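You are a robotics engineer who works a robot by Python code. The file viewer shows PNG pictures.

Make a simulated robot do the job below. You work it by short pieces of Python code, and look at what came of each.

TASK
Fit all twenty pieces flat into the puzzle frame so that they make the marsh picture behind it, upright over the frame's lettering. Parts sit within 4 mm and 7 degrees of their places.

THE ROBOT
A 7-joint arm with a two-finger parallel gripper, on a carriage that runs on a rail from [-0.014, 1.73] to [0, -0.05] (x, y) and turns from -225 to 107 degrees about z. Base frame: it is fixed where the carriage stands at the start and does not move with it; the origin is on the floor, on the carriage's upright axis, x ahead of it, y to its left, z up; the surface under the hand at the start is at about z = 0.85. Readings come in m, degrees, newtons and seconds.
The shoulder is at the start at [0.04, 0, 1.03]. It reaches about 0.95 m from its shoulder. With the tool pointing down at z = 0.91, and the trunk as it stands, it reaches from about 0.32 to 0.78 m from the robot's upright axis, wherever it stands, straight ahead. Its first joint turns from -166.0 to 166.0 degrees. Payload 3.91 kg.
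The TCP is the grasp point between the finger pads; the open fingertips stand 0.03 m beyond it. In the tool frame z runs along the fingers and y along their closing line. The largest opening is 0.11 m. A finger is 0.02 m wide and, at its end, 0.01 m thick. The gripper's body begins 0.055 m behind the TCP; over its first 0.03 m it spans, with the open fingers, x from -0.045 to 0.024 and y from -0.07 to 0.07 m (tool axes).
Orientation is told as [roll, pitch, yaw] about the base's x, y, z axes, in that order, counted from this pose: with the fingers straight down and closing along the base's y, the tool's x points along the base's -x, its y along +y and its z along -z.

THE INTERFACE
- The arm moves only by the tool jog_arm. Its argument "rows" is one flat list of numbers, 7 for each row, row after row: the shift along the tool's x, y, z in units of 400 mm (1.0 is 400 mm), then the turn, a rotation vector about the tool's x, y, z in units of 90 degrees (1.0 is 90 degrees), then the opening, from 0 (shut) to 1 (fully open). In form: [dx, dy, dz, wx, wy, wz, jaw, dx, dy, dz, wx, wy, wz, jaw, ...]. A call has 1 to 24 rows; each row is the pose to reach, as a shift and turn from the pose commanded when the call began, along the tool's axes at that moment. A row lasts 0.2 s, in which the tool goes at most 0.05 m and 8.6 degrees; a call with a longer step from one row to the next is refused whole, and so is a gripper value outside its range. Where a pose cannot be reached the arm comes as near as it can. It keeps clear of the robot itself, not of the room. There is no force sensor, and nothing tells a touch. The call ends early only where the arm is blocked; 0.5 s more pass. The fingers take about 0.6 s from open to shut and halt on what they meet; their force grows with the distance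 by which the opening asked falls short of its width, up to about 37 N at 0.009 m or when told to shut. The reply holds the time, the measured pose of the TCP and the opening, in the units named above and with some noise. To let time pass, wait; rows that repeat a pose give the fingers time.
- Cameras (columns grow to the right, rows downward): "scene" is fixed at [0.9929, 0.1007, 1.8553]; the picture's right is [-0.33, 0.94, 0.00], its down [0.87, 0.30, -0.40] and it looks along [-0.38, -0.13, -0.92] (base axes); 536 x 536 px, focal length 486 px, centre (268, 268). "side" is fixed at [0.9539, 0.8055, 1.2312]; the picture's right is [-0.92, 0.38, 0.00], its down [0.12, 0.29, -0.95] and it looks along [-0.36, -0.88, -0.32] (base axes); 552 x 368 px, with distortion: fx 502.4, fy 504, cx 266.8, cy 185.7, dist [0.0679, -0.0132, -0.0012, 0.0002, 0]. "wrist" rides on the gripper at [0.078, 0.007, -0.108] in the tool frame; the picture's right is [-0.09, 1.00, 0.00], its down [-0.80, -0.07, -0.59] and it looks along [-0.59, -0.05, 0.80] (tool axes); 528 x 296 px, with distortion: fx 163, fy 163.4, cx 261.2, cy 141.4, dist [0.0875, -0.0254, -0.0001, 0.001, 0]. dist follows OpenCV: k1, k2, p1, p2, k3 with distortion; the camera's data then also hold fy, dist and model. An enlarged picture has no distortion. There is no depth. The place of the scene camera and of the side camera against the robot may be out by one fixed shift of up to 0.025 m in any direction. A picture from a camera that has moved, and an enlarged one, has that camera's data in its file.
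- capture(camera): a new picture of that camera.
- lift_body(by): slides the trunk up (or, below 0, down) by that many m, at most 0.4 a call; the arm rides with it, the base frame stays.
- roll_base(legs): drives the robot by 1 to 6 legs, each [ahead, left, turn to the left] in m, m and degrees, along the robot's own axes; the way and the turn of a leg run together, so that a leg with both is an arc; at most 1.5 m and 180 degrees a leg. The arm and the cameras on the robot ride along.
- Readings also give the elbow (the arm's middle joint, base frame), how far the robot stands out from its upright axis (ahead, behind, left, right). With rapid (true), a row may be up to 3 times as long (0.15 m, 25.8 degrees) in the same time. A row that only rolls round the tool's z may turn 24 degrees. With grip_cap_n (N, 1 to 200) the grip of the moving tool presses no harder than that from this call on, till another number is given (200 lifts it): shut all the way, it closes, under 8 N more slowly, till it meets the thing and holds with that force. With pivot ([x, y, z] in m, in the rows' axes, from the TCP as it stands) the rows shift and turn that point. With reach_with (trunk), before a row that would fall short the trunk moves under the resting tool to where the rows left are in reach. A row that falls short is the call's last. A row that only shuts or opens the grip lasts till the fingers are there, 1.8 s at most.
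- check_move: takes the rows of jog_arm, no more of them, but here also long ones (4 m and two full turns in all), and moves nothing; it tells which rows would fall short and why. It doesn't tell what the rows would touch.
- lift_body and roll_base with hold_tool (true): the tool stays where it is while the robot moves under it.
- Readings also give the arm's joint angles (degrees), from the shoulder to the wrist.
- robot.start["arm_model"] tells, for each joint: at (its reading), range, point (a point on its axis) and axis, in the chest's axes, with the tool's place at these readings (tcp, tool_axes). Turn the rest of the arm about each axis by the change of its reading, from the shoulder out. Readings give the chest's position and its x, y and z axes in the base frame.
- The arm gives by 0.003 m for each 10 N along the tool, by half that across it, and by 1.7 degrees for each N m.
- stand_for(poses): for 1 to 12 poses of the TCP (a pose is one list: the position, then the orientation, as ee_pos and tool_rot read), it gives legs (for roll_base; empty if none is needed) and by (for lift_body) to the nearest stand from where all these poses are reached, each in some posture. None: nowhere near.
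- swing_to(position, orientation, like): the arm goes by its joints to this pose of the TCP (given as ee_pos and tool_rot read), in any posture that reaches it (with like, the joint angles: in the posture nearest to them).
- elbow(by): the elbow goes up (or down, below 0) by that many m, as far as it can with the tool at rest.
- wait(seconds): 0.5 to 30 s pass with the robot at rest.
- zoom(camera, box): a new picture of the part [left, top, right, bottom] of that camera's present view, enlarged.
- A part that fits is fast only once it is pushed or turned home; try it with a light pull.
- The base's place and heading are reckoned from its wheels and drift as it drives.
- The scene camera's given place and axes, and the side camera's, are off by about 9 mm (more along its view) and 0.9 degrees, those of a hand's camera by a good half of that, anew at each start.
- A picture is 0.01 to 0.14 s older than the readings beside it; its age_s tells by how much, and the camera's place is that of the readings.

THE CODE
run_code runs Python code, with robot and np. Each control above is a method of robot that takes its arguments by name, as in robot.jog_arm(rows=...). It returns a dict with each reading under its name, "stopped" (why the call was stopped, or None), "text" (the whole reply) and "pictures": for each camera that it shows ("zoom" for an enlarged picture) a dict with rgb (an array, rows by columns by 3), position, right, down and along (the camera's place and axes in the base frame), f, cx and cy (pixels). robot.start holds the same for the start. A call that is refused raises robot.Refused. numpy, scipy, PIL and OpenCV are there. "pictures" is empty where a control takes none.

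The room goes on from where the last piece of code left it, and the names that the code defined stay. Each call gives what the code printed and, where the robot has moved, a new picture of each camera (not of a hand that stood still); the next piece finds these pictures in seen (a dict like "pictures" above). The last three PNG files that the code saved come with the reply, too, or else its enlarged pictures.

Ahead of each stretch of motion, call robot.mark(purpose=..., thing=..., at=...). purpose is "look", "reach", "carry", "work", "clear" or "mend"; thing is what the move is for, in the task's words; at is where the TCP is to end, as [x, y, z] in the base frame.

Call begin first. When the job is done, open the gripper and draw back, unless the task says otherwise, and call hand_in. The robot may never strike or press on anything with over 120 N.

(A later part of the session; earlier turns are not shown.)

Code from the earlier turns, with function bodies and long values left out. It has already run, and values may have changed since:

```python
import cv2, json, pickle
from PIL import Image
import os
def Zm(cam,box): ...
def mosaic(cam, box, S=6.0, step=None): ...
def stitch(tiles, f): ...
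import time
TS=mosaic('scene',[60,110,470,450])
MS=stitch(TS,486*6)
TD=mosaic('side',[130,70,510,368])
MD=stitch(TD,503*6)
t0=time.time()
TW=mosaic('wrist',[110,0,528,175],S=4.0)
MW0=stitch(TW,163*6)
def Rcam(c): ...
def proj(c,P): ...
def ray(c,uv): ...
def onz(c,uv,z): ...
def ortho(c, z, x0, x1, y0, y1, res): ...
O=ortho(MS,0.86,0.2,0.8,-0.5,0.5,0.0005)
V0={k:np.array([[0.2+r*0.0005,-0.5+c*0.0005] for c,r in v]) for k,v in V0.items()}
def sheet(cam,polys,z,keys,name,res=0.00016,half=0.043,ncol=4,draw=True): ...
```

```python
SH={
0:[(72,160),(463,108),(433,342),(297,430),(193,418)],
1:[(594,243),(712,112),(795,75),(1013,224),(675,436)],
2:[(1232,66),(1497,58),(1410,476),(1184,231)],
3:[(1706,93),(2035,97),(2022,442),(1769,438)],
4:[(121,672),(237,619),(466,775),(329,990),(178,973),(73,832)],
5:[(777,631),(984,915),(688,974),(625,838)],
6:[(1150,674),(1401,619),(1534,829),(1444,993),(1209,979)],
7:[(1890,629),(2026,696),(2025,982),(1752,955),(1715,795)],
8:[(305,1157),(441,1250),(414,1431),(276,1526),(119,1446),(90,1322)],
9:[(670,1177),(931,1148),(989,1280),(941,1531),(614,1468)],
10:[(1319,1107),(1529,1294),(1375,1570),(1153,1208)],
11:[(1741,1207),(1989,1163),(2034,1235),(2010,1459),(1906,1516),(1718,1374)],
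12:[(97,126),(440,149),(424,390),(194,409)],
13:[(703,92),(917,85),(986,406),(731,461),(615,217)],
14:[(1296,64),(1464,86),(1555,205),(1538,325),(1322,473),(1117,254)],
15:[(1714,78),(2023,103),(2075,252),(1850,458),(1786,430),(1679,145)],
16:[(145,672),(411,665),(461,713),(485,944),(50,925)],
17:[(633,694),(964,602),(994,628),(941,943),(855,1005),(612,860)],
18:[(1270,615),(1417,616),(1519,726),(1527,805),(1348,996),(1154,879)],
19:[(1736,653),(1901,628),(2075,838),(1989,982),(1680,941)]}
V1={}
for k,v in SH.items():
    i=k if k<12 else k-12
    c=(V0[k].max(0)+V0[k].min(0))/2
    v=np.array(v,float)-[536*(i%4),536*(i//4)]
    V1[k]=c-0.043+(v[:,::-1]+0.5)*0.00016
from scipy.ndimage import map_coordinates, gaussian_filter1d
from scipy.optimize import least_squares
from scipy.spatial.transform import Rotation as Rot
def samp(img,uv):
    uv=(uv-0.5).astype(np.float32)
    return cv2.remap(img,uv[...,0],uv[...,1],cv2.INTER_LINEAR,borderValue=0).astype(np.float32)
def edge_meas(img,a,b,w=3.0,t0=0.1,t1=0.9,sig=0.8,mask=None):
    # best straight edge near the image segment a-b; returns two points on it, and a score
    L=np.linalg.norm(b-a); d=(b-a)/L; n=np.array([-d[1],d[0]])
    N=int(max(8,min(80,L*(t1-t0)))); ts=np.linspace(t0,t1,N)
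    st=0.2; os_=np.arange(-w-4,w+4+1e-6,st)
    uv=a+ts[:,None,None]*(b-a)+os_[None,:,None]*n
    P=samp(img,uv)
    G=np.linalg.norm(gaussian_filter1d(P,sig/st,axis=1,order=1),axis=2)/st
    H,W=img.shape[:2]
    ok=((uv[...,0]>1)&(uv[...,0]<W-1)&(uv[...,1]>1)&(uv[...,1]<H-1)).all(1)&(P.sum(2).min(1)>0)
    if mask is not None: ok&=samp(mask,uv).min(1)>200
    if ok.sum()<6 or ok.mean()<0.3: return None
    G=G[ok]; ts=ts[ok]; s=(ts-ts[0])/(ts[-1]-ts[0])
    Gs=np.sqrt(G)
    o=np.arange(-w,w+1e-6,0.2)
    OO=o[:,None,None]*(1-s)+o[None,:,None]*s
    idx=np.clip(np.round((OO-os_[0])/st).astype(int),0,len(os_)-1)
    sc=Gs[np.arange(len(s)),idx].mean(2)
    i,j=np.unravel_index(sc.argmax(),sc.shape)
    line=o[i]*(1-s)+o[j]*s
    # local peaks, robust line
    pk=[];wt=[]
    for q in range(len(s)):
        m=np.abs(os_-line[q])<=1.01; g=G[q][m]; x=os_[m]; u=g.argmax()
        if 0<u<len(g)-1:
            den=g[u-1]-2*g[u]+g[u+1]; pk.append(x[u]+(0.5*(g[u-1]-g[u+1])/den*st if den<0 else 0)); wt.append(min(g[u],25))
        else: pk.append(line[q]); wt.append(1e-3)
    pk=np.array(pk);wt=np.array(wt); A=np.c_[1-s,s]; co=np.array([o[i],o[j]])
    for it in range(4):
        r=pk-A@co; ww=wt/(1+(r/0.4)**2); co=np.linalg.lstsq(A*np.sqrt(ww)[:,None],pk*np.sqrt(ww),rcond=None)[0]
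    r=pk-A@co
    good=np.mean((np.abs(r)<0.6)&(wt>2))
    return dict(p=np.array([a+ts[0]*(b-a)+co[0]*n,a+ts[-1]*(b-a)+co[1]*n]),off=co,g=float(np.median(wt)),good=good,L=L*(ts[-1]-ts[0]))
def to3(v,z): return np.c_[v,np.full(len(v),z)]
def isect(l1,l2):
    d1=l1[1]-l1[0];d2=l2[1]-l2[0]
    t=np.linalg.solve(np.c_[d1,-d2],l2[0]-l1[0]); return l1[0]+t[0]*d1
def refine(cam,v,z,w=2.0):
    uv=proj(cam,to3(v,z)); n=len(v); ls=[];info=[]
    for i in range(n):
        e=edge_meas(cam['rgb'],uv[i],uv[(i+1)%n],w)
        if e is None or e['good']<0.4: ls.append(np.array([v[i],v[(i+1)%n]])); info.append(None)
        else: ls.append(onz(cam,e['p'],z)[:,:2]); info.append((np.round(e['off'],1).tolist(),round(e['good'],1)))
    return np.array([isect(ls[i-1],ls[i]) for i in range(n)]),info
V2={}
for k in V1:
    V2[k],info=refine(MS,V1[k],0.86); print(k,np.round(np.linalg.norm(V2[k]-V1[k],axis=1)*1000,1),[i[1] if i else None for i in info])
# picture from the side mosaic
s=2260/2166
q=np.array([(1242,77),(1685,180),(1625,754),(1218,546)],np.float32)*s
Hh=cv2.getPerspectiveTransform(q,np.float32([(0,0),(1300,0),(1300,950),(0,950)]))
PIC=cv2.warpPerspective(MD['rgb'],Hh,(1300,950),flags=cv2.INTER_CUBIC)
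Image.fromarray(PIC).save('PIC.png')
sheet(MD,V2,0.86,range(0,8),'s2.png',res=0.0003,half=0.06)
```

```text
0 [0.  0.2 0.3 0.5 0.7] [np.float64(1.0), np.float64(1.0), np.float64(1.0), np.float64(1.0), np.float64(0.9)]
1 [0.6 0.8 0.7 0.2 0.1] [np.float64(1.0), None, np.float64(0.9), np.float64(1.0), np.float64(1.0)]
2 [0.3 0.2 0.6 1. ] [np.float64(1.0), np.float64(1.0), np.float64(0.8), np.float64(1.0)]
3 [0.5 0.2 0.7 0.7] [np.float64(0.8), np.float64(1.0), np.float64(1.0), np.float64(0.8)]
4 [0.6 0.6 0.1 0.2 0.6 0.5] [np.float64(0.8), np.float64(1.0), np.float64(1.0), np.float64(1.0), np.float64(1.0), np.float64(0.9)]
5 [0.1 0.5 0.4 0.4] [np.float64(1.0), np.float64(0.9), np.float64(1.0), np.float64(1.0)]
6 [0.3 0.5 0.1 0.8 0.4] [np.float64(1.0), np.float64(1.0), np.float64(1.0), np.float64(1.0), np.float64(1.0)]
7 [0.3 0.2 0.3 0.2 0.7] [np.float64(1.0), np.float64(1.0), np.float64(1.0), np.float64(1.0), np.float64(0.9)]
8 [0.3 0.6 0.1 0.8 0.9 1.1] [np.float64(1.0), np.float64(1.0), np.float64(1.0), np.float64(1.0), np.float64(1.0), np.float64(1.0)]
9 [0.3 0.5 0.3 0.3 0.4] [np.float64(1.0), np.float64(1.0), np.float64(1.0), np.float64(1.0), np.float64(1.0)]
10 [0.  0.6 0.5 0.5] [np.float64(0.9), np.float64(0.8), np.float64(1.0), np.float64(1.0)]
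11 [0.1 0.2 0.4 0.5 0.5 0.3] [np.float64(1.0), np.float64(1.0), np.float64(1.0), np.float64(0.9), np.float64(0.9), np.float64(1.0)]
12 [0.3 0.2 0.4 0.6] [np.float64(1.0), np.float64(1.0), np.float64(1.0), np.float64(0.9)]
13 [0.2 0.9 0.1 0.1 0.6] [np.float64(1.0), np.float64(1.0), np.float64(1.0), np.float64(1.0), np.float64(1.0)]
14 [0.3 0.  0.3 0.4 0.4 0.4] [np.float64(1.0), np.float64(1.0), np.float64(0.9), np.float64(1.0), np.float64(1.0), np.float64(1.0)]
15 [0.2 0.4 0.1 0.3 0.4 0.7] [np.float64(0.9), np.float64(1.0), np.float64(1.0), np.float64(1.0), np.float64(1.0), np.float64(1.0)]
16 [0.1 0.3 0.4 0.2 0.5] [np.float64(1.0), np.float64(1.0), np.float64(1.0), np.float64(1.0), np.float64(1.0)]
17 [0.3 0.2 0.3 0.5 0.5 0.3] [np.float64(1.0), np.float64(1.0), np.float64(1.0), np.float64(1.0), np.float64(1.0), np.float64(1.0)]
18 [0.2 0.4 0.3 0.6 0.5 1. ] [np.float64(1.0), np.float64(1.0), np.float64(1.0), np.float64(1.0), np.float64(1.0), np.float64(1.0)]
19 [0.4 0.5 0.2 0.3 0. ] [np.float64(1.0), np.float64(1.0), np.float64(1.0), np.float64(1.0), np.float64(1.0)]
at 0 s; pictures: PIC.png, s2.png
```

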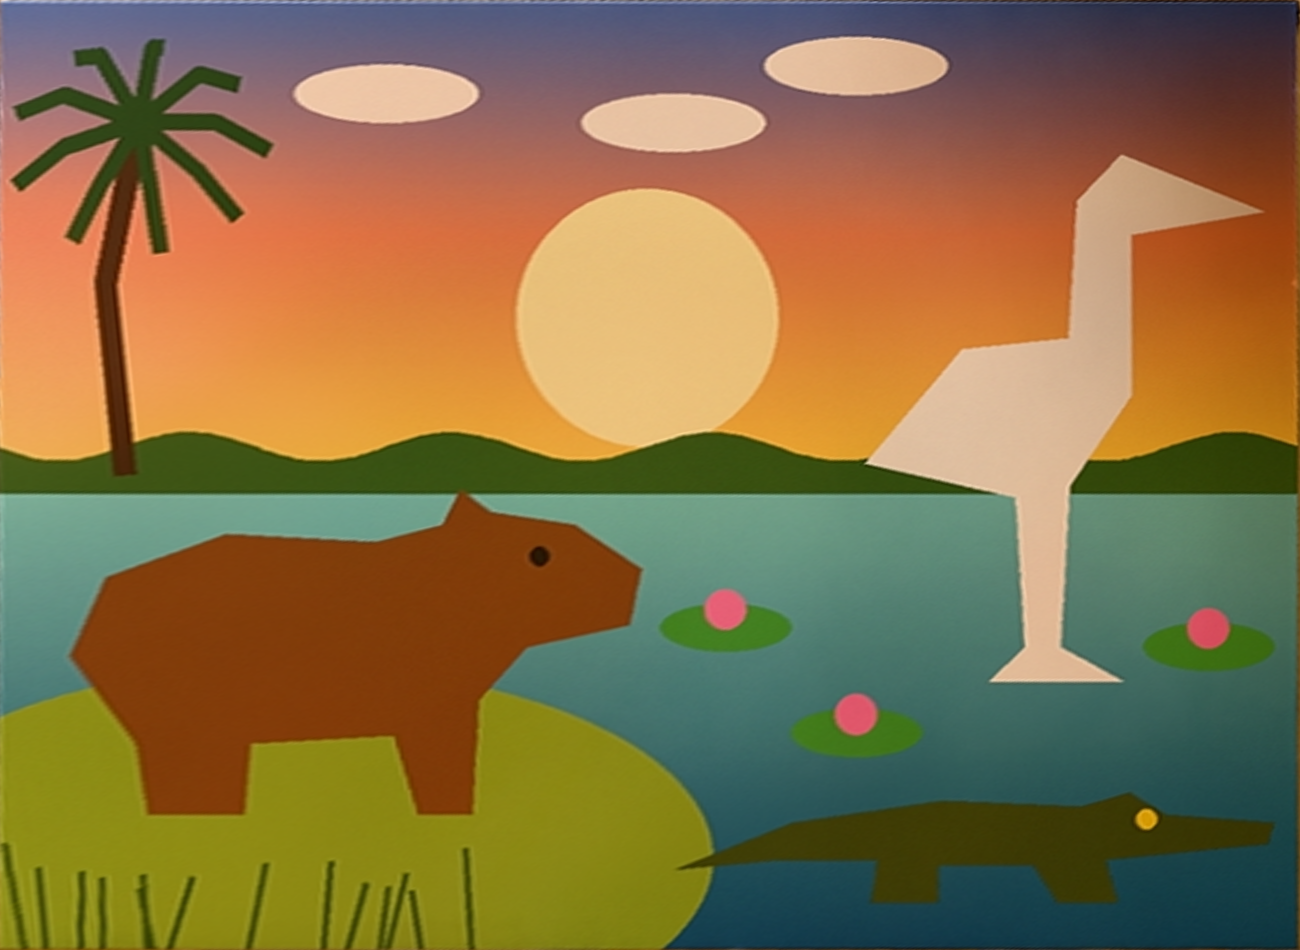

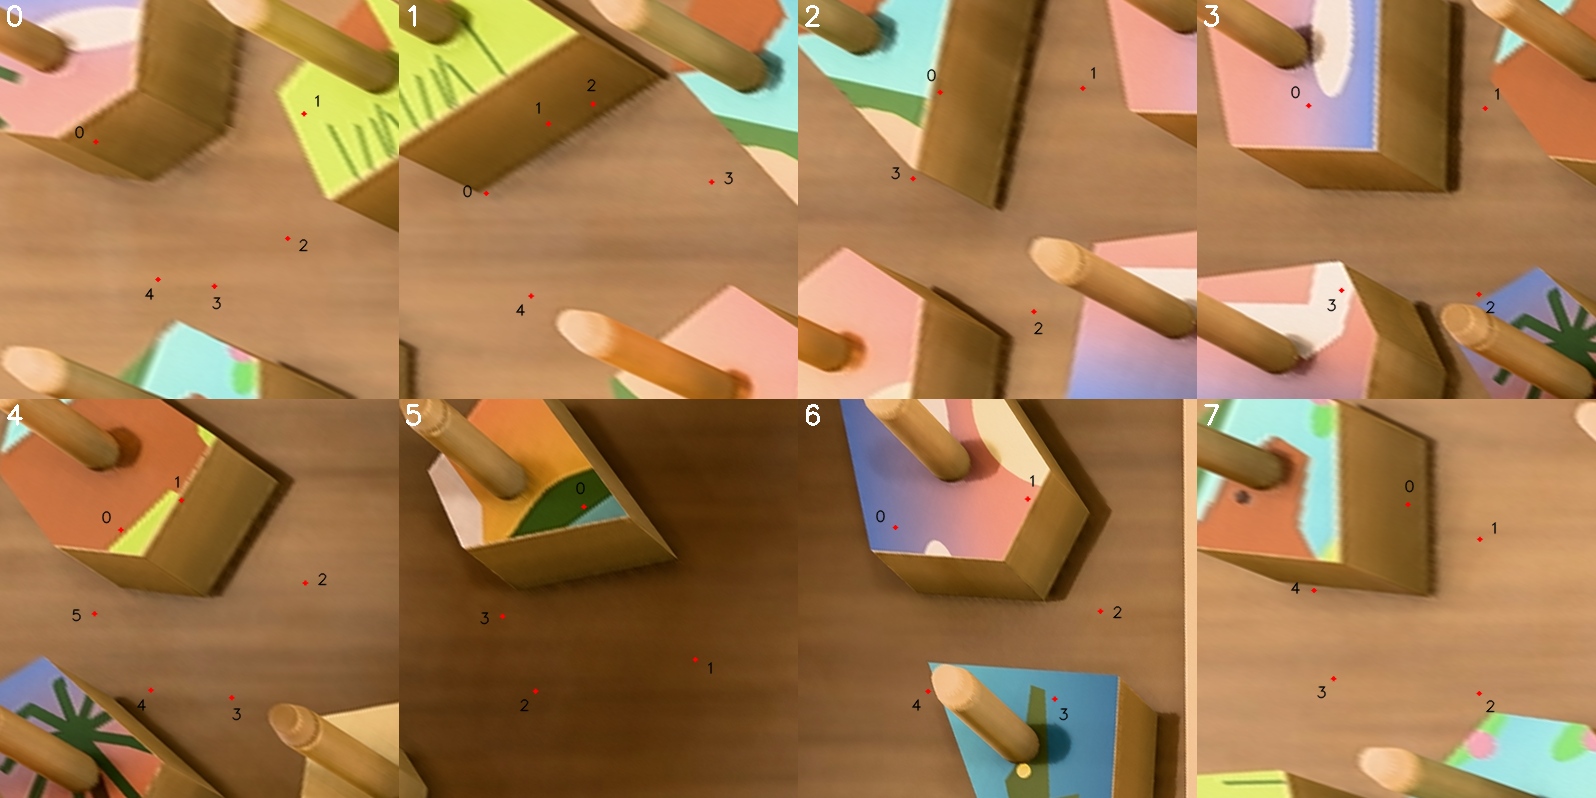

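```python
sS=2461/2100; sD=2260/2166
PTS=[] # (cam,key,idx,uv)
def addp(cam,key,d,s):
    for i,uv in d.items(): PTS.append((cam,key,i,np.array(uv,float)*s))
addp('side',19,{4:(775,1334),0:(970,1312),1:(1035,1364),2:(958,1466),3:(834,1456)},sD)
addp('side',16,{4:(1186,1173),3:(1324,1310),2:(1449,1272),1:(1454,1248)},sD)
addp('side',12,{0:(1698,1148),1:(1834,1251),2:(1701,1277),3:(1595,1212)},sD)
addp('side',6,{0:(1872,1051),1:(2002,1108),2:(1962,1169),3:(1847,1165),4:(1756,1101)},sD)
addp('side',13,{2:(460,596),1:(571,583),3:(414,579)},sD)
addp('side',9,{4:(917,704),3:(955,756),2:(1058,750),1:(1102,733)},sD)
addp('side',3,{3:(1143,693),2:(1200,729),1:(1327,712)},sD)
addp('side',0,{1:(1022,519)},sD)
addp('side','fi',{0:(723,672),3:(227,740),2:(432,1038),1:(1033,931)},sD)
addp('side','fo',{0:(743,655),3:(164,732),2:(381,1076),1:(1106,941)},sD)
addp('scene','fi',{0:(789,754),3:(615,1149),2:(1222,1358),1:(1355,937)},sS)
addp('scene','fo',{0:(770,714),3:(563,1181),2:(1244,1418),1:(1399,915)},sS)
addp('w0','fi',{0:(754,544),3:(817,922),1:(1467,488)},1)
addp('w0','fo',{0:(706,506),3:(790,953),1:(1525,439)},1)
addp('w0',9,{0:(889,191),1:(1023,156),2:(1053,236),3:(1028,375),4:(873,357)},1)
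addp('w0',12,{0:(2183,76),1:(2379,71),2:(2271,229),3:(2137,251)},1)
addp('w0',7,{0:(230,249),1:(312,281),2:(366,429),3:(237,427),4:(188,346)},1)
addp('w0',19,{4:(1750,804),3:(1860,808),2:(1918,763),1:(1889,698),0:(1820,710)},1)
addp('w0',17,{4:(565,929),3:(587,912)},1)
for k in V2: addp('scene',k,dict(enumerate(proj(MS,to3(V2[k],0.86)))),1)
VIEWS={'scene':MS,'side':MD,'w0':MW0}
def adj(c,d):
    # d: shift and turn in the camera's own axes
    R=Rcam(c); o=dict(c); o['position']=np.array(c['position'])+d[:3]@R
    R2=(R.T@Rot.from_rotvec(d[3:6]).as_matrix()).T
    o['right'],o['down'],o['along']=R2; return o
POLY={k:V2[k].copy() for k in V2}
for key in('fi','fo'):
    POLY[key]=np.array([onz(MS,[p[3] for p in PTS if p[0]=='scene' and p[1]==key and p[2]==i][0],0.866)[:2] for i in range(4)])
ST=dict(scene=np.zeros(6),side=np.zeros(6),he=np.zeros(6),z=np.array([0.86,0.866]),w0=np.zeros(6))
def camof(n,st=None):
    st=st or ST
    if n in('scene','side'): return adj(VIEWS[n],st[n])
    return adj(VIEWS[n],st['he']+st[n])
def zof(k,st=None): return (st or ST)['z'][1 if k in('fi','fo') else 0]
def pack():
    ks=list(ST); pk=list(POLY)
    x=np.concatenate([ST[k] for k in ks]+[POLY[k].ravel() for k in pk])
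    def un(x):
        st={};po={};i=0
        for k in ks: n=len(ST[k]); st[k]=x[i:i+n]; i+=n
        for k in pk: n=POLY[k].size; po[k]=x[i:i+n].reshape(-1,2); i+=n
        return st,po
    return x,un
dg=np.pi/180
def priors(st):
    r=[st['scene']/([0.02]*3+[0.9*dg]*3),st['side']/([0.02]*3+[0.9*dg]*3),st['he']/([0.004]*3+[0.5*dg]*3)]
    for k in st:
        if k[0]=='w': r.append(st[k]/([0.0003]*3+[0.04*dg]*3))
    return np.concatenate(r)
def ba_pts():
    x,un=pack()
    def f(x):
        st,po=un(x); cs={n:camof(n,st) for n in VIEWS}
        r=[(proj(cs[c],np.r_[po[k][i],zof(k,st)])-uv)/1.5 for c,k,i,uv in PTS]
        return np.concatenate(r+[priors(st)])
    s=least_squares(f,x,x_scale=0.001,loss='soft_l1',max_nfev=30)
    st,po=un(s.x); ST.update(st);POLY.update(po); return s
s=ba_pts()
np.set_printoptions(precision=4,suppress=True,linewidth=160)
print(ST); r=s.fun[:2*len(PTS)].reshape(-1,2)*1.5
for p,e in zip(PTS,r):
    if np.linalg.norm(e)>2: print(p[:3],e)
print(POLY['fi'],POLY['fo'])
```

```text
{'scene': array([ 0.0052, -0.0086,  0.0049,  0.0113,  0.0075, -0.0016]), 'side': array([-0.006 ,  0.0023, -0.0046, -0.0068,  0.0081, -0.0002]), 'he': array([-0.0002, -0.0005, -0.0003, -0.0092,  0.0002, -0.0038]), 'z': array([0.8645, 0.8701]), 'w0': array([-0.,  0.,  0., -0.,  0., -0.])}
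('side', 13, 2) [0.6562 8.8675]
('side', 9, 4) [-0.7113  2.8029]
('side', 9, 2) [ 5.5962 -1.956 ]
('side', 9, 1) [ 1.4946 -1.4503]
('side', 3, 2) [-3.3342 -0.1956]
('w0', 12, 2) [-3.1035 -0.3116]
('scene', 3, 2) [ 2.1434 -1.6035]
('scene', 7, 3) [-1.6891 -1.1091]
[[ 0.5765 -0.1573]
 [ 0.578   0.1008]
 [ 0.7664  0.101 ]
 [ 0.7659 -0.158 ]] [[ 0.5613 -0.1725]
 [ 0.5619  0.116 ]
 [ 0.7856  0.1166]
 [ 0.7852 -0.1731]]
at 0 s; pictures: none, as the robot has not moved
```

```python
EDG={} # view -> list of (key,i,line pts,weight)
MASKS={}
def darkmask(img):
    m=(img.max(2)>62).astype(np.uint8)*255
    return cv2.erode(m,np.ones((3,3),np.uint8))
def meas_view(n,keys=None,w=3.0,verbose=False):
    c=camof(n); out=[]
    for k in (keys if keys is not None else POLY):
        v=POLY[k]; P=to3(v,zof(k)); 
        if (((P-c['position'])@Rcam(c)[2])<0.02).any(): continue
        uv=proj(c,P); m=len(v)
        for i in range(m):
            a,b=uv[i],uv[(i+1)%m]; L=np.linalg.norm(b-a)
            if L<14 or L>6000: continue
            segs=[(0.1,0.9)] if L<350 else [(t,t+0.9/4) for t in np.arange(4)*0.9/4+0.05]
            # width of a visible side face in pixels
            mid=(P[i]+P[(i+1)%m])/2; d=(b-a)/L; nn=np.array([-d[1],d[0]])
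            cen=uv.mean(0); sgn=np.sign((((a+b)/2)-cen)@nn)*(-1 if k=='fi' else 1)
            side=(proj(c,mid-[0,0,0.009])-proj(c,mid))@nn*sgn
            if -0.5<side<4.0: continue
            for t0,t1 in segs:
                e=edge_meas(c['rgb'],a,b,w,t0,t1,mask=MASKS.get(n))
                if e is None or e['good']<0.7 or np.abs(e['off']).max()>w: continue
                out.append((k,i,e['p'],1.0 if side<0 else 0.6,side))
    EDG[n]=out; return len(out)
def ba_edges(fixpoly=False,verbose=True,extra=None):
    x,un=pack(); x0=x.copy()
    keys=list(POLY); off={};o=0
    for k in keys: off[k]=o; o+=len(POLY[k])
    isf=np.concatenate([[k in('fi','fo')]*len(POLY[k]) for k in keys])
    D={}
    for n,E in EDG.items():
        if not E: continue
        D[n]=(np.array([off[e[0]]+e[1] for e in E]),np.array([off[e[0]]+(e[1]+1)%len(POLY[e[0]]) for e in E]),np.array([e[2] for e in E]),np.array([e[3] for e in E]))
    npo=2*o
    def res(x):
        st,po=un(x); A=np.c_[x[-npo:].reshape(-1,2),np.where(isf,st['z'][1],st['z'][0])]; r={}
        for n,(ia,ib,p,w) in D.items():
            uv=proj(camof(n,st),A); a=uv[ia]; d=uv[ib]-a; d/=np.linalg.norm(d,axis=1)[:,None]
            r[n]=((p-a[:,None])[...,0]*d[:,None,1]-(p-a[:,None])[...,1]*d[:,None,0])*w[:,None]
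        return r,st,po
    def f(x):
        r,st,po=res(x)
        return np.concatenate([v.ravel()/(0.6*VSIG.get(n,1)) for n,v in r.items()]+[priors(st),(x[-npo:]-x0[-npo:])/0.02]+([extra(st,po)] if extra else []))
    for it in range(6):
        r0=f(x); J=np.array([(f(x+1e-6*np.eye(1,len(x),j)[0])-r0)/1e-6 for j in range(len(x))]).T
        nE=sum(2*len(v[0]) for v in D.values()); w=np.ones(len(r0)); 
        if it>0: w[:nE]=1/np.sqrt(1+(r0[:nE]/1.5)**2)
        x=x-np.linalg.lstsq(J*w[:,None],r0*w,rcond=None)[0]
    r,st,po=res(x); ST.update(st);POLY.update(po)
    C=np.linalg.inv((J*w[:,None]).T@(J*w[:,None])); sd=un(np.sqrt(np.diag(C)))[0]
    if verbose:
        for n in r: print(n,len(r[n]),'rms',round(float(np.sqrt((r[n]**2).mean())),2),'med',round(float(np.median(np.abs(r[n]))),2))
        for k in ST: print(k,ST[k],'+-',sd[k])
    return r
VSIG={}
MASKS['w0']=darkmask(MW0['rgb'])
for it in range(2):
    for n in VIEWS: meas_view(n,w=4.0 if it==0 else 2.5)
    r=ba_edges(verbose=it==1)
print(POLY['fi'],POLY['fo'])
sheet(camof('side'),POLY,ST['z'][0],[0,1,2,3,7,13,17,10],'s2.png',res=0.0002,half=0.045)
```

```text
scene 113 rms 0.21 med 0.07
side 118 rms 0.2 med 0.12
w0 85 rms 0.22 med 0.09
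scene [ 0.0043 -0.007   0.005   0.0127  0.0082 -0.0018] +- [0.0031 0.0028 0.0062 0.001  0.0022 0.0045]
side [-0.0054  0.0017 -0.0046 -0.007   0.0072  0.0013] +- [0.0049 0.0043 0.0064 0.0002 0.0046 0.0016]
he [-0.     -0.0003 -0.0003 -0.0089 -0.0002 -0.0044] +- [0.0019 0.0027 0.0033 0.0009 0.003  0.004 ]
z [0.8648 0.8707] +- [0.0047 0.0047]
w0 [-0.     -0.     -0.     -0.0001 -0.     -0.    ] +- [0.0003 0.0003 0.0003 0.0007 0.0007 0.0007]
[[ 0.577  -0.1578]
 [ 0.5775  0.101 ]
 [ 0.7669  0.1009]
 [ 0.7663 -0.1583]] [[ 0.5617 -0.1729]
 [ 0.5622  0.1165]
 [ 0.7861  0.1158]
 [ 0.7855 -0.1733]]
at 0 s; pictures: s2.png
```

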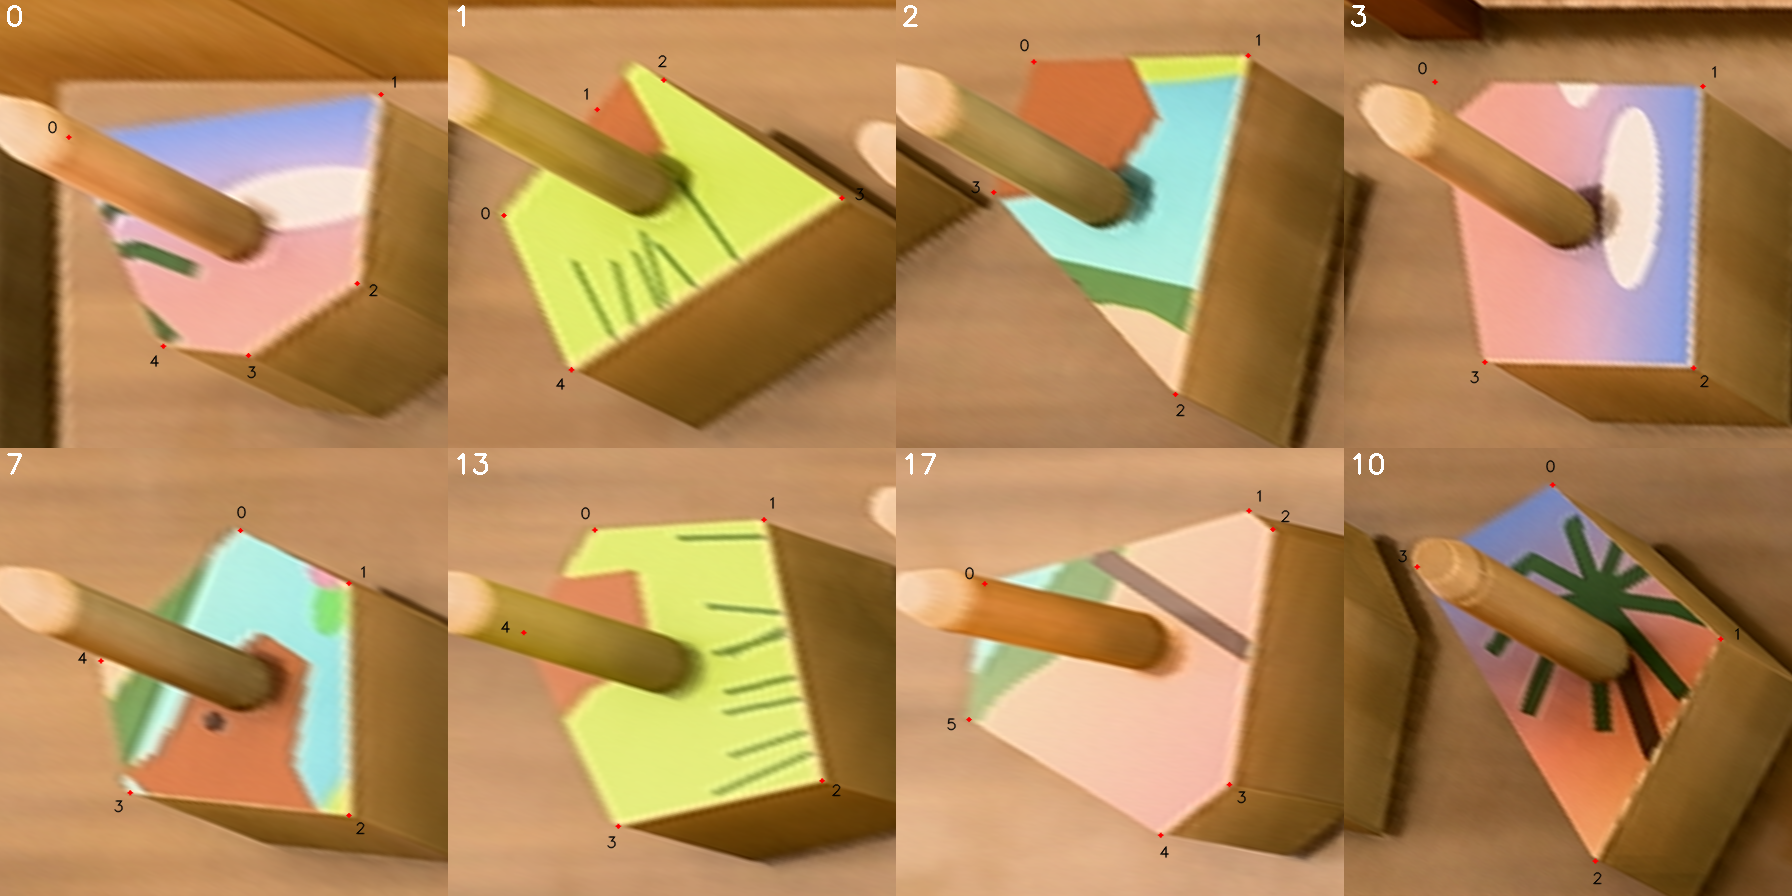

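```python
def fromsheet(k,i,px,res=0.0002,half=0.045,n=448):
    c=(POLY[k].max(0)+POLY[k].min(0))/2
    return c-half+((np.array(px,float)-[n*(i%4),n*(i//4)])[::-1]+0.5)*res
a=fromsheet(1,1,(635,62)); POLY[1]=np.array([POLY[1][0],a,POLY[1][3],POLY[1][4]])
a=fromsheet(3,3,(1492,84)); b=fromsheet(3,3,(1441,120)); POLY[3]=np.array([a,POLY[3][1],POLY[3][2],POLY[3][3],b])
for it in range(2):
    for n in VIEWS: meas_view(n,w=3.0 if it==0 else 2.0)
    r=ba_edges(verbose=False)
def centroid(v):
    w=np.roll(v,-1,0); cr=v[:,0]*w[:,1]-w[:,0]*v[:,1]; A=cr.sum()/2
    return ((v+w)*cr[:,None]).sum(0)/(6*A),abs(A)
print('area',sum(centroid(POLY[k])[1] for k in range(20)),centroid(POLY['fi'])[1])
cs=camof('scene'); zp=ST['z'][0]
res=0.0005
PW,PH=0.256,0.187
P2=cv2.resize(PIC,(int(PW/res),int(PH/res)),interpolation=cv2.INTER_AREA)
def feat(im):
    im=cv2.GaussianBlur(im.astype(np.float32),(0,0),1.5)
    gx=cv2.Sobel(im,cv2.CV_32F,1,0)/8; gy=cv2.Sobel(im,cv2.CV_32F,0,1)/8
    m=np.sqrt((gx**2+gy**2).sum(2,keepdims=True))+3
    return np.concatenate([gx/m,gy/m],2)
pad=80
FP=np.pad(feat(P2),((pad,pad),(pad,pad),(0,0)))
GRID=[[10,0,6,3,9],[17,8,11,18,5],[2,4,7,14,15],[13,1,19,16,12]]
def R2(a): return np.array([[np.cos(a),-np.sin(a)],[np.sin(a),np.cos(a)]])
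def piece_img(k,th,res,half,cam=None):
    # the piece turned by th about its centroid
    cam=cam or cs
    c,_=centroid(POLY[k]); g=np.arange(-half+res/2,half,res); X,Y=np.meshgrid(g,g,indexing='ij')
    Q=np.stack([X,Y],-1)@R2(-th).T+c
    im=samp(cam['rgb'],proj(cam,np.concatenate([Q,np.full(X.shape+(1,),ST['z'][0])],-1)))
    m=np.zeros(X.shape,np.uint8); v=((POLY[k]-c)@R2(th).T+half)/res-0.5
    cv2.fillPoly(m,[np.round(v[:,::-1]*16).astype(np.int32)],1,shift=4)
    return im,m,Q
SOL={}
for k in range(20):
    best=[]
    c,_=centroid(POLY[k]); d=c-cs['position'][:2]; d=d/(cs['position'][2]-zp)*0.018
    for th in np.arange(-180,180,3)*dg:
        im,m,Q=piece_img(k,th,res,0.045)
        m=cv2.erode(m,np.ones((7,7),np.uint8)).astype(np.float32)
        m*=(np.linalg.norm(Q-c-d/2,axis=2)>0.012)
        F=feat(im)*m[...,None]
        num=sum(cv2.matchTemplate(np.ascontiguousarray(FP[...,j]),np.ascontiguousarray(F[...,j]),cv2.TM_CCORR) for j in range(6))
        den=cv2.matchTemplate((FP**2).sum(2),m,cv2.TM_CCORR)
        sc=2*num/(den+(F**2).sum()+1e-6)
        i,j=np.unravel_index(sc.argmax(),sc.shape)
        best.append((sc[i,j],th,(i+90-pad)*res,(j+90-pad)*res))
    b=max(best); SOL[k]=np.array(b[1:]); print(k,round(b[0],2),round(b[1]/dg),np.round(b[2:],4))
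def render(SOL,W,H,name,res=0.0002,cam=None):
    out=np.zeros((int((H+0.02)/res),int((W+0.02)/res),3),np.uint8)
    gx=(np.arange(out.shape[0])+0.5)*res-0.01; gy=(np.arange(out.shape[1])+0.5)*res-0.01
    X,Y=np.meshgrid(gx,gy,indexing='ij'); cs=camof('scene')
    for k,(th,x,y) in SOL.items():
        c,_=centroid(POLY[k]); Q=(np.stack([X-x,Y-y],-1))@R2(-th).T+c
        im=samp(cs['rgb'],proj(cs,np.concatenate([Q,np.full(X.shape+(1,),ST['z'][0])],-1)))
        m=np.zeros(X.shape,np.uint8); v=((POLY[k]-c)@R2(th).T+[x,y]+0.01)/res-0.5
        cv2.fillPoly(m,[np.round(v[:,::-1]*16).astype(np.int32)],1,shift=4)
        out[m>0]=im[m>0]
        cv2.putText(out,str(k),(int((y+0.01)/res)-12,int((x+0.01)/res)),0,0.8,(0,0,0),2)
    cv2.rectangle(out,(int(0.01/res),int(0.01/res)),(int((W+0.01)/res),int((H+0.01)/res)),(255,255,255),1)
    Image.fromarray(out).save(name)
render(SOL,PW,PH,'sol.png')
```

```text
area 0.04735861305337433 0.049022976756957694
0 0.68 -9 [0.0205 0.063 ]
1 0.64 -33 [0.169  0.0835]
2 0.76 -168 [0.1145 0.017 ]
3 0.6 90 [0.0285 0.0805]
4 0.76 -42 [0.1245 0.0685]
5 0.68 -36 [0.0755 0.2375]
6 0.71 -102 [0.025 0.117]
7 0.85 -69 [0.1115 0.115 ]
8 0.66 60 [0.068 0.085]
9 0.67 -168 [0.027 0.228]
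10 0.75 -30 [0.0305 0.017 ]
11 0.6 12 [0.0705 0.135 ]
12 0.72 -87 [0.1635 0.236 ]
13 0.86 -102 [0.164 0.027]
14 0.8 138 [0.1165 0.173 ]
15 0.79 -21 [0.1175 0.225 ]
16 0.87 3 [0.167  0.1825]
17 0.79 129 [0.0745 0.038 ]
18 0.6 -54 [0.068 0.186]
19 0.72 -60 [0.1565 0.1305]
at 0 s; pictures: sol.png
```

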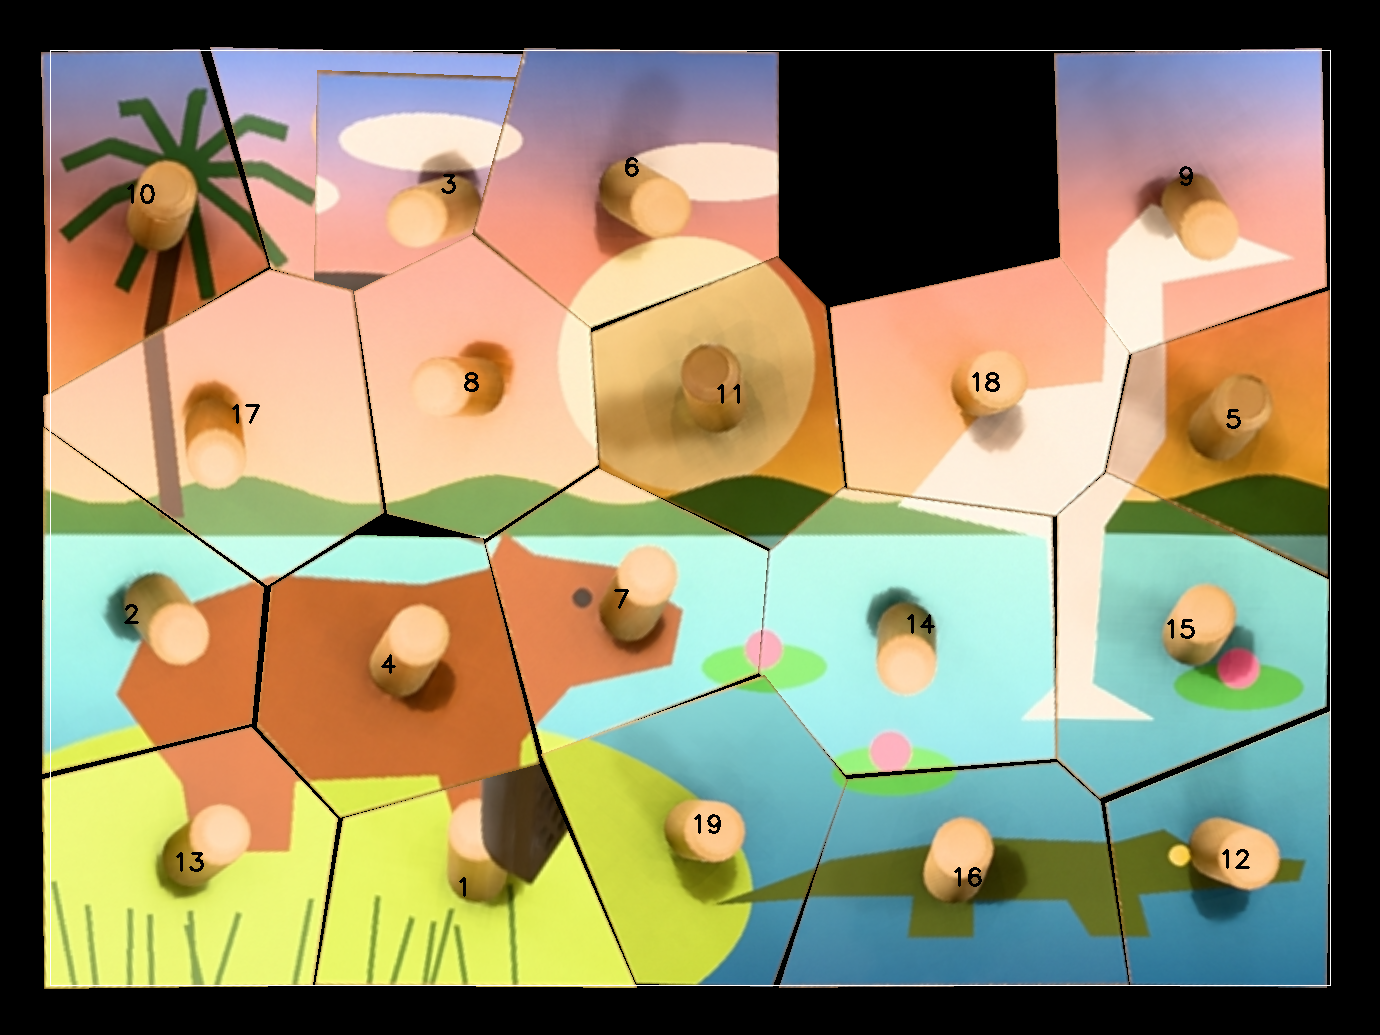

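```python
cs=camof('scene')
POLY[4]=onz(cs,proj(MS,to3(V2[4],0.86)),ST['z'][0])[:,:2]
print([(n,e[1]) for n in EDG for e in EDG[n] if e[0]==4])
for n in VIEWS: meas_view(n,w=1.6)
r=ba_edges(verbose=False)
print([(n,e[1]) for n in EDG for e in EDG[n] if e[0]==4])
for k in range(20):
    miss=[i for i in range(len(POLY[k])) if not any(e[0]==k and e[1]==i for n in EDG for e in EDG[n])]
    if miss: print('unmeasured',k,miss)
SOL[3]=np.array([91*dg,0.024,0.174])
def placed(k,s): 
    return (POLY[k]-centroid(POLY[k])[0])@R2(s[0]).T+s[1:]
def outn(v,i):
    d=v[(i+1)%len(v)]-v[i]; d=d/np.linalg.norm(d); n=np.array([d[1],-d[0]])
    return n if n@(v[i]-v.mean(0))>0 else -n
PAIRS=[];BORD=[]
PL={k:placed(k,SOL[k]) for k in SOL}
for k in PL:
    v=PL[k]
    for i in range(len(v)):
        a,b=v[i],v[(i+1)%len(v)]; m=(a+b)/2; n=outn(v,i); found=False
        for side,(ax,val,sg) in enumerate([(0,0,-1),(0,PH,1),(1,0,-1),(1,PW,1)]):
            if abs(m[ax]-val)<0.004 and n[ax]*sg>0.97: BORD.append((k,i,side)); found=True
        for l in PL:
            if l==k: continue
            w=PL[l]
            for j in range(len(w)):
                if np.linalg.norm((w[j]+w[(j+1)%len(w)])/2-m)<0.005 and outn(w,j)@n<-0.95:
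                    found=True
                    if k<l: PAIRS.append((k,i,l,j))
        if not found: print('no mate',k,i,np.linalg.norm(b-a))
def solve_layout(verbose=True):
    fi=POLY['fi']; FW=(np.linalg.norm(fi[1]-fi[0])+np.linalg.norm(fi[2]-fi[3]))/2; FH=(np.linalg.norm(fi[3]-fi[0])+np.linalg.norm(fi[2]-fi[1]))/2
    def f(x):
        PL={k:placed(k,x[3*k:3*k+3]) for k in range(20)}; g,gb=x[60:62]; r=[]
        for k,i,l,j in PAIRS:
            v,w=PL[k],PL[l]; n=(outn(v,i)-outn(w,j))/2
            a,b=v[i],v[(i+1)%len(v)]; c,d=w[j],w[(j+1)%len(w)]
            wt=min(1,np.linalg.norm(b-a)/0.02)
            r+=[((d-a)@n-g)*wt,((c-b)@n-g)*wt]
        for k,i,s in BORD:
            v=PL[k]; ax,val,sg=[(0,0,-1),(0,FH,1),(1,0,-1),(1,FW,1)][s]
            wt=min(1,np.linalg.norm(v[i]-v[(i+1)%len(v)])/0.02)
            for p in (v[i],v[(i+1)%len(v)]): r.append(((val-p[ax])*sg-gb)*wt)
        return np.array(r)*1000
    s=least_squares(f,np.r_[np.concatenate([SOL[k] for k in range(20)]),0.001,0.001],loss='soft_l1',f_scale=0.15,x_scale=0.001)
    for k in range(20): SOL[k]=s.x[3*k:3*k+3]
    if verbose: print('FW,FH',FW,FH,'gap',s.x[60:62]*1000,'rms',np.sqrt((s.fun**2).mean()),'max',np.abs(s.fun).max())
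    return FW,FH,s
FW,FH,s=solve_layout()
for q,p in enumerate(PAIRS+BORD):
    if np.abs(s.fun[2*q:2*q+2]).max()>0.2: print(p,s.fun[2*q:2*q+2])
for k in range(20): print(k,centroid(POLY[k])[0],round(SOL[k][0]/dg,1),SOL[k][1:])
render(SOL,FW,FH,'sol.png')
```

```text
[('scene', 0), ('scene', 1), ('scene', 2), ('scene', 3), ('scene', 4), ('scene', 5), ('side', 0), ('side', 1), ('side', 2), ('side', 3), ('side', 4), ('side', 5)]
[('scene', 0), ('scene', 1), ('scene', 2), ('scene', 3), ('scene', 4), ('scene', 5), ('side', 1), ('side', 2), ('side', 3), ('side', 4), ('side', 5)]
unmeasured 17 [1]
FW,FH 0.2589847981892889 0.1892774170717677 gap [ 1.1077 -0.0152] rms 0.09649370668686243 max 0.3318085389824922
(6, 1, 11, 0) [0.2151 0.3318]
(3, 1, 0) [-0.2077 -0.2995]
(6, 4, 0) [0.0533 0.2589]
0 [ 0.389 -0.346] -7.9 [0.0203 0.064 ]
1 [ 0.4029 -0.2516] -32.5 [0.171  0.0849]
2 [ 0.4089 -0.1602] -167.8 [0.1163 0.0184]
3 [ 0.4055 -0.0695] 92.0 [0.0232 0.1761]
4 [0.4102 0.0147] -41.2 [0.1252 0.0697]
5 [0.4091 0.165 ] -35.8 [0.0764 0.2408]
6 [0.4171 0.2832] -101.3 [0.025  0.1191]
7 [ 0.5007 -0.3098] -69.2 [0.1129 0.1166]
8 [ 0.5038 -0.1749] 59.6 [0.0691 0.0865]
9 [ 0.4974 -0.0765] -169.2 [0.0268 0.2322]
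10 [0.5012 0.0029] -31.2 [0.0303 0.0181]
11 [0.5053 0.0985] 11.2 [0.0715 0.1374]
12 [0.4977 0.3095] -86.3 [0.1655 0.2392]
13 [ 0.6163 -0.3214] -102.4 [0.1659 0.0283]
14 [ 0.6004 -0.2357] 137.9 [0.1184 0.176 ]
15 [0.5891 0.1835] -20.0 [0.1195 0.2284]
16 [0.5889 0.2769] 2.6 [0.1691 0.1853]
17 [ 0.7314 -0.2904] 128.9 [0.0754 0.039 ]
18 [0.7115 0.187 ] -54.3 [0.0689 0.1888]
19 [0.7145 0.298 ] -58.4 [0.1588 0.1324]
at 0 s; pictures: sol.png
```

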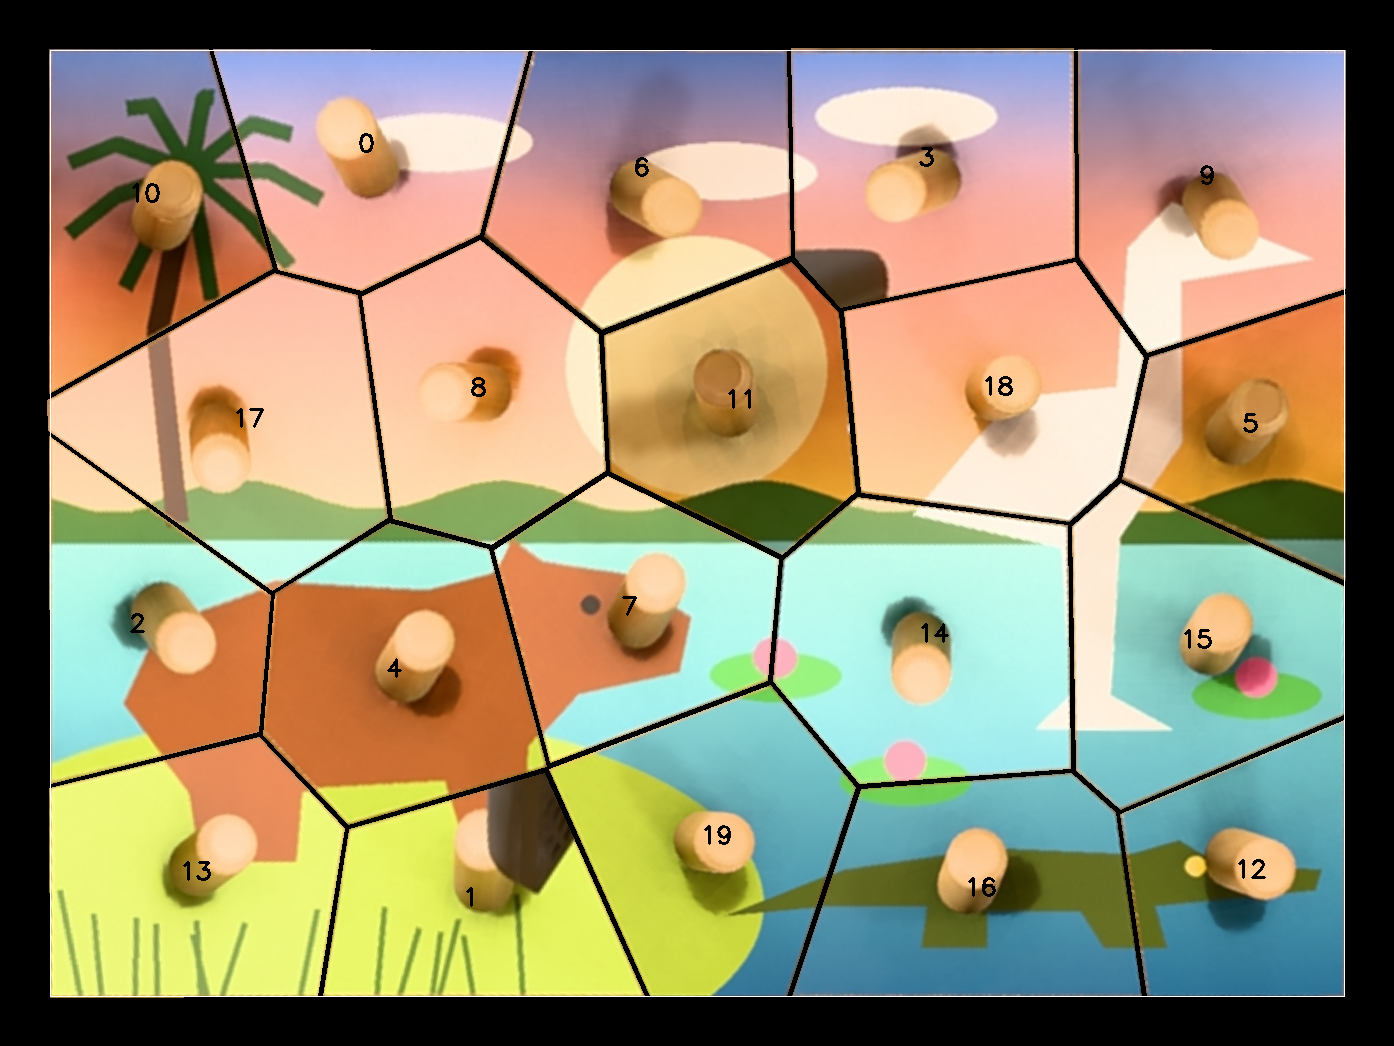

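```python
def tri(obs):
    A=np.zeros((3,3));b=np.zeros(3)
    for c,uv in obs:
        d=ray(c,uv); d/=np.linalg.norm(d); M=np.eye(3)-np.outer(d,d); A+=M; b+=M@c['position']
    p=np.linalg.solve(A,b); return p,[float(np.round(np.linalg.norm(proj(c,p)-uv),1)) for c,uv in obs]
cs=camof('scene');cd=camof('side')
def T2(a,b): return tri([(cs,np.array(a)*sS),(cd,np.array(b)*sD)])
print('easel top right front',T2((1582,228),(1685,180)))
print('easel bottom right front',T2((1497,490),(1625,754)))
print('beak',T2((1541,292),(1656,310)))
print('cloud',T2((1128,138),(1351,155)))
print('palm',T2((1019,113),(1277,150)))
print('tail',T2((1238,396),(1412,603)))
print('leg base',T2((1424,506),(1572,831)))
for nm,a,b in [(19,(1738,1396),(898,1326)),(16,(1755,1081),(1333,1174)),(12,(1870,919),(1696,1163)),(18,(1469,1293),(734,1111)),(15,(1546,1016),(1151,1028)),(9,(1027,644),(1015,691))]:
    p,e=T2(a,b); print('peg',nm,p,e,p[:2]-centroid(POLY[nm])[0])
def zdown(c,xy,uv):
    s=least_squares(lambda z:proj(c,np.r_[xy,z[0]])-uv,[0.85]); return s.x[0],s.fun
print('piece bottom',zdown(cd,POLY[19][3],np.array((836,1492))*sD),zdown(cd,POLY[19][2],np.array((957,1500))*sD),zdown(cd,POLY[16][3],np.array((1324,1342))*sD))
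print('floor',zdown(cd,POLY['fi'][0],np.array((722,695))*sD),'frame bottom',zdown(cd,POLY['fo'][2],np.array((382,1122))*sD),zdown(cd,POLY['fo'][2],np.array((382,1105))*sD))
g=Zm('side',[240,0,380,100]); Image.fromarray(g['rgb']).resize((1104,744),Image.BICUBIC).save('g1.png')
Image.fromarray(MD['rgb'][1330:1600,770:1120]).resize((1400,1080),Image.BICUBIC).save('g2.png')
g2=Zm('scene',[170,0,400,230]); Image.fromarray(g2['rgb']).resize((1072,1072),Image.BICUBIC).save('g3.png')
print({k:v for k,v in g.items() if k!='rgb'})
```

```text
easel top right front (array([0.3611, 0.1011, 1.084 ]), [2.5, 2.8])
easel bottom right front (array([0.3614, 0.1004, 0.8959]), [1.2, 1.5])
beak (array([0.3618, 0.0937, 1.0419]), [0.1, 0.1])
cloud (array([ 0.3618, -0.0792,  1.0649]), [0.4, 0.3])
palm (array([ 0.3624, -0.1255,  1.0605]), [3.1, 3.0])
tail (array([ 0.3618, -0.022 ,  0.9114]), [0.2, 0.2])
leg base (array([0.3553, 0.0705, 0.8565]), [1.1, 1.3])
peg 19 [0.7159 0.2956 0.8783] [1.2, 1.8] [ 0.0014 -0.0024]
peg 16 [0.5872 0.2741 0.878 ] [2.2, 3.3] [-0.0017 -0.0027]
peg 12 [0.5007 0.3047 0.878 ] [2.6, 3.9] [ 0.0029 -0.0048]
peg 18 [0.7112 0.1858 0.8782] [0.9, 1.3] [-0.0003 -0.0012]
peg 15 [0.5882 0.1857 0.8782] [2.1, 2.8] [-0.001   0.0022]
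peg 9 [ 0.4949 -0.0757  0.8782] [1.2, 1.3] [-0.0025  0.0008]
piece bottom (np.float64(0.8555959059315882), array([-2.9752, -0.023 ])) (np.float64(0.8563770034175162), array([0.603 , 0.0146])) (np.float64(0.8562771796664796), array([-1.9503, -0.1382]))
floor (np.float64(0.8612514646242823), array([-1.0334,  0.0066])) frame bottom (np.float64(0.8562702537072435), array([-0.3476,  0.0172])) (np.float64(0.8614328059700582), array([-1.2228,  0.0605]))
{'position': array([0.9539, 0.8055, 1.2312]), 'right': array([-0.9235,  0.3836,  0.    ]), 'down': array([ 0.1223,  0.2944, -0.9478]), 'along': array([-0.3636, -0.8753, -0.3188]), 'f': 1903.0, 'cx': 113.4, 'cy': 693.8, 'age_s': 0.105}
at 0 s; pictures: g1.png, g2.png, g3.png
```

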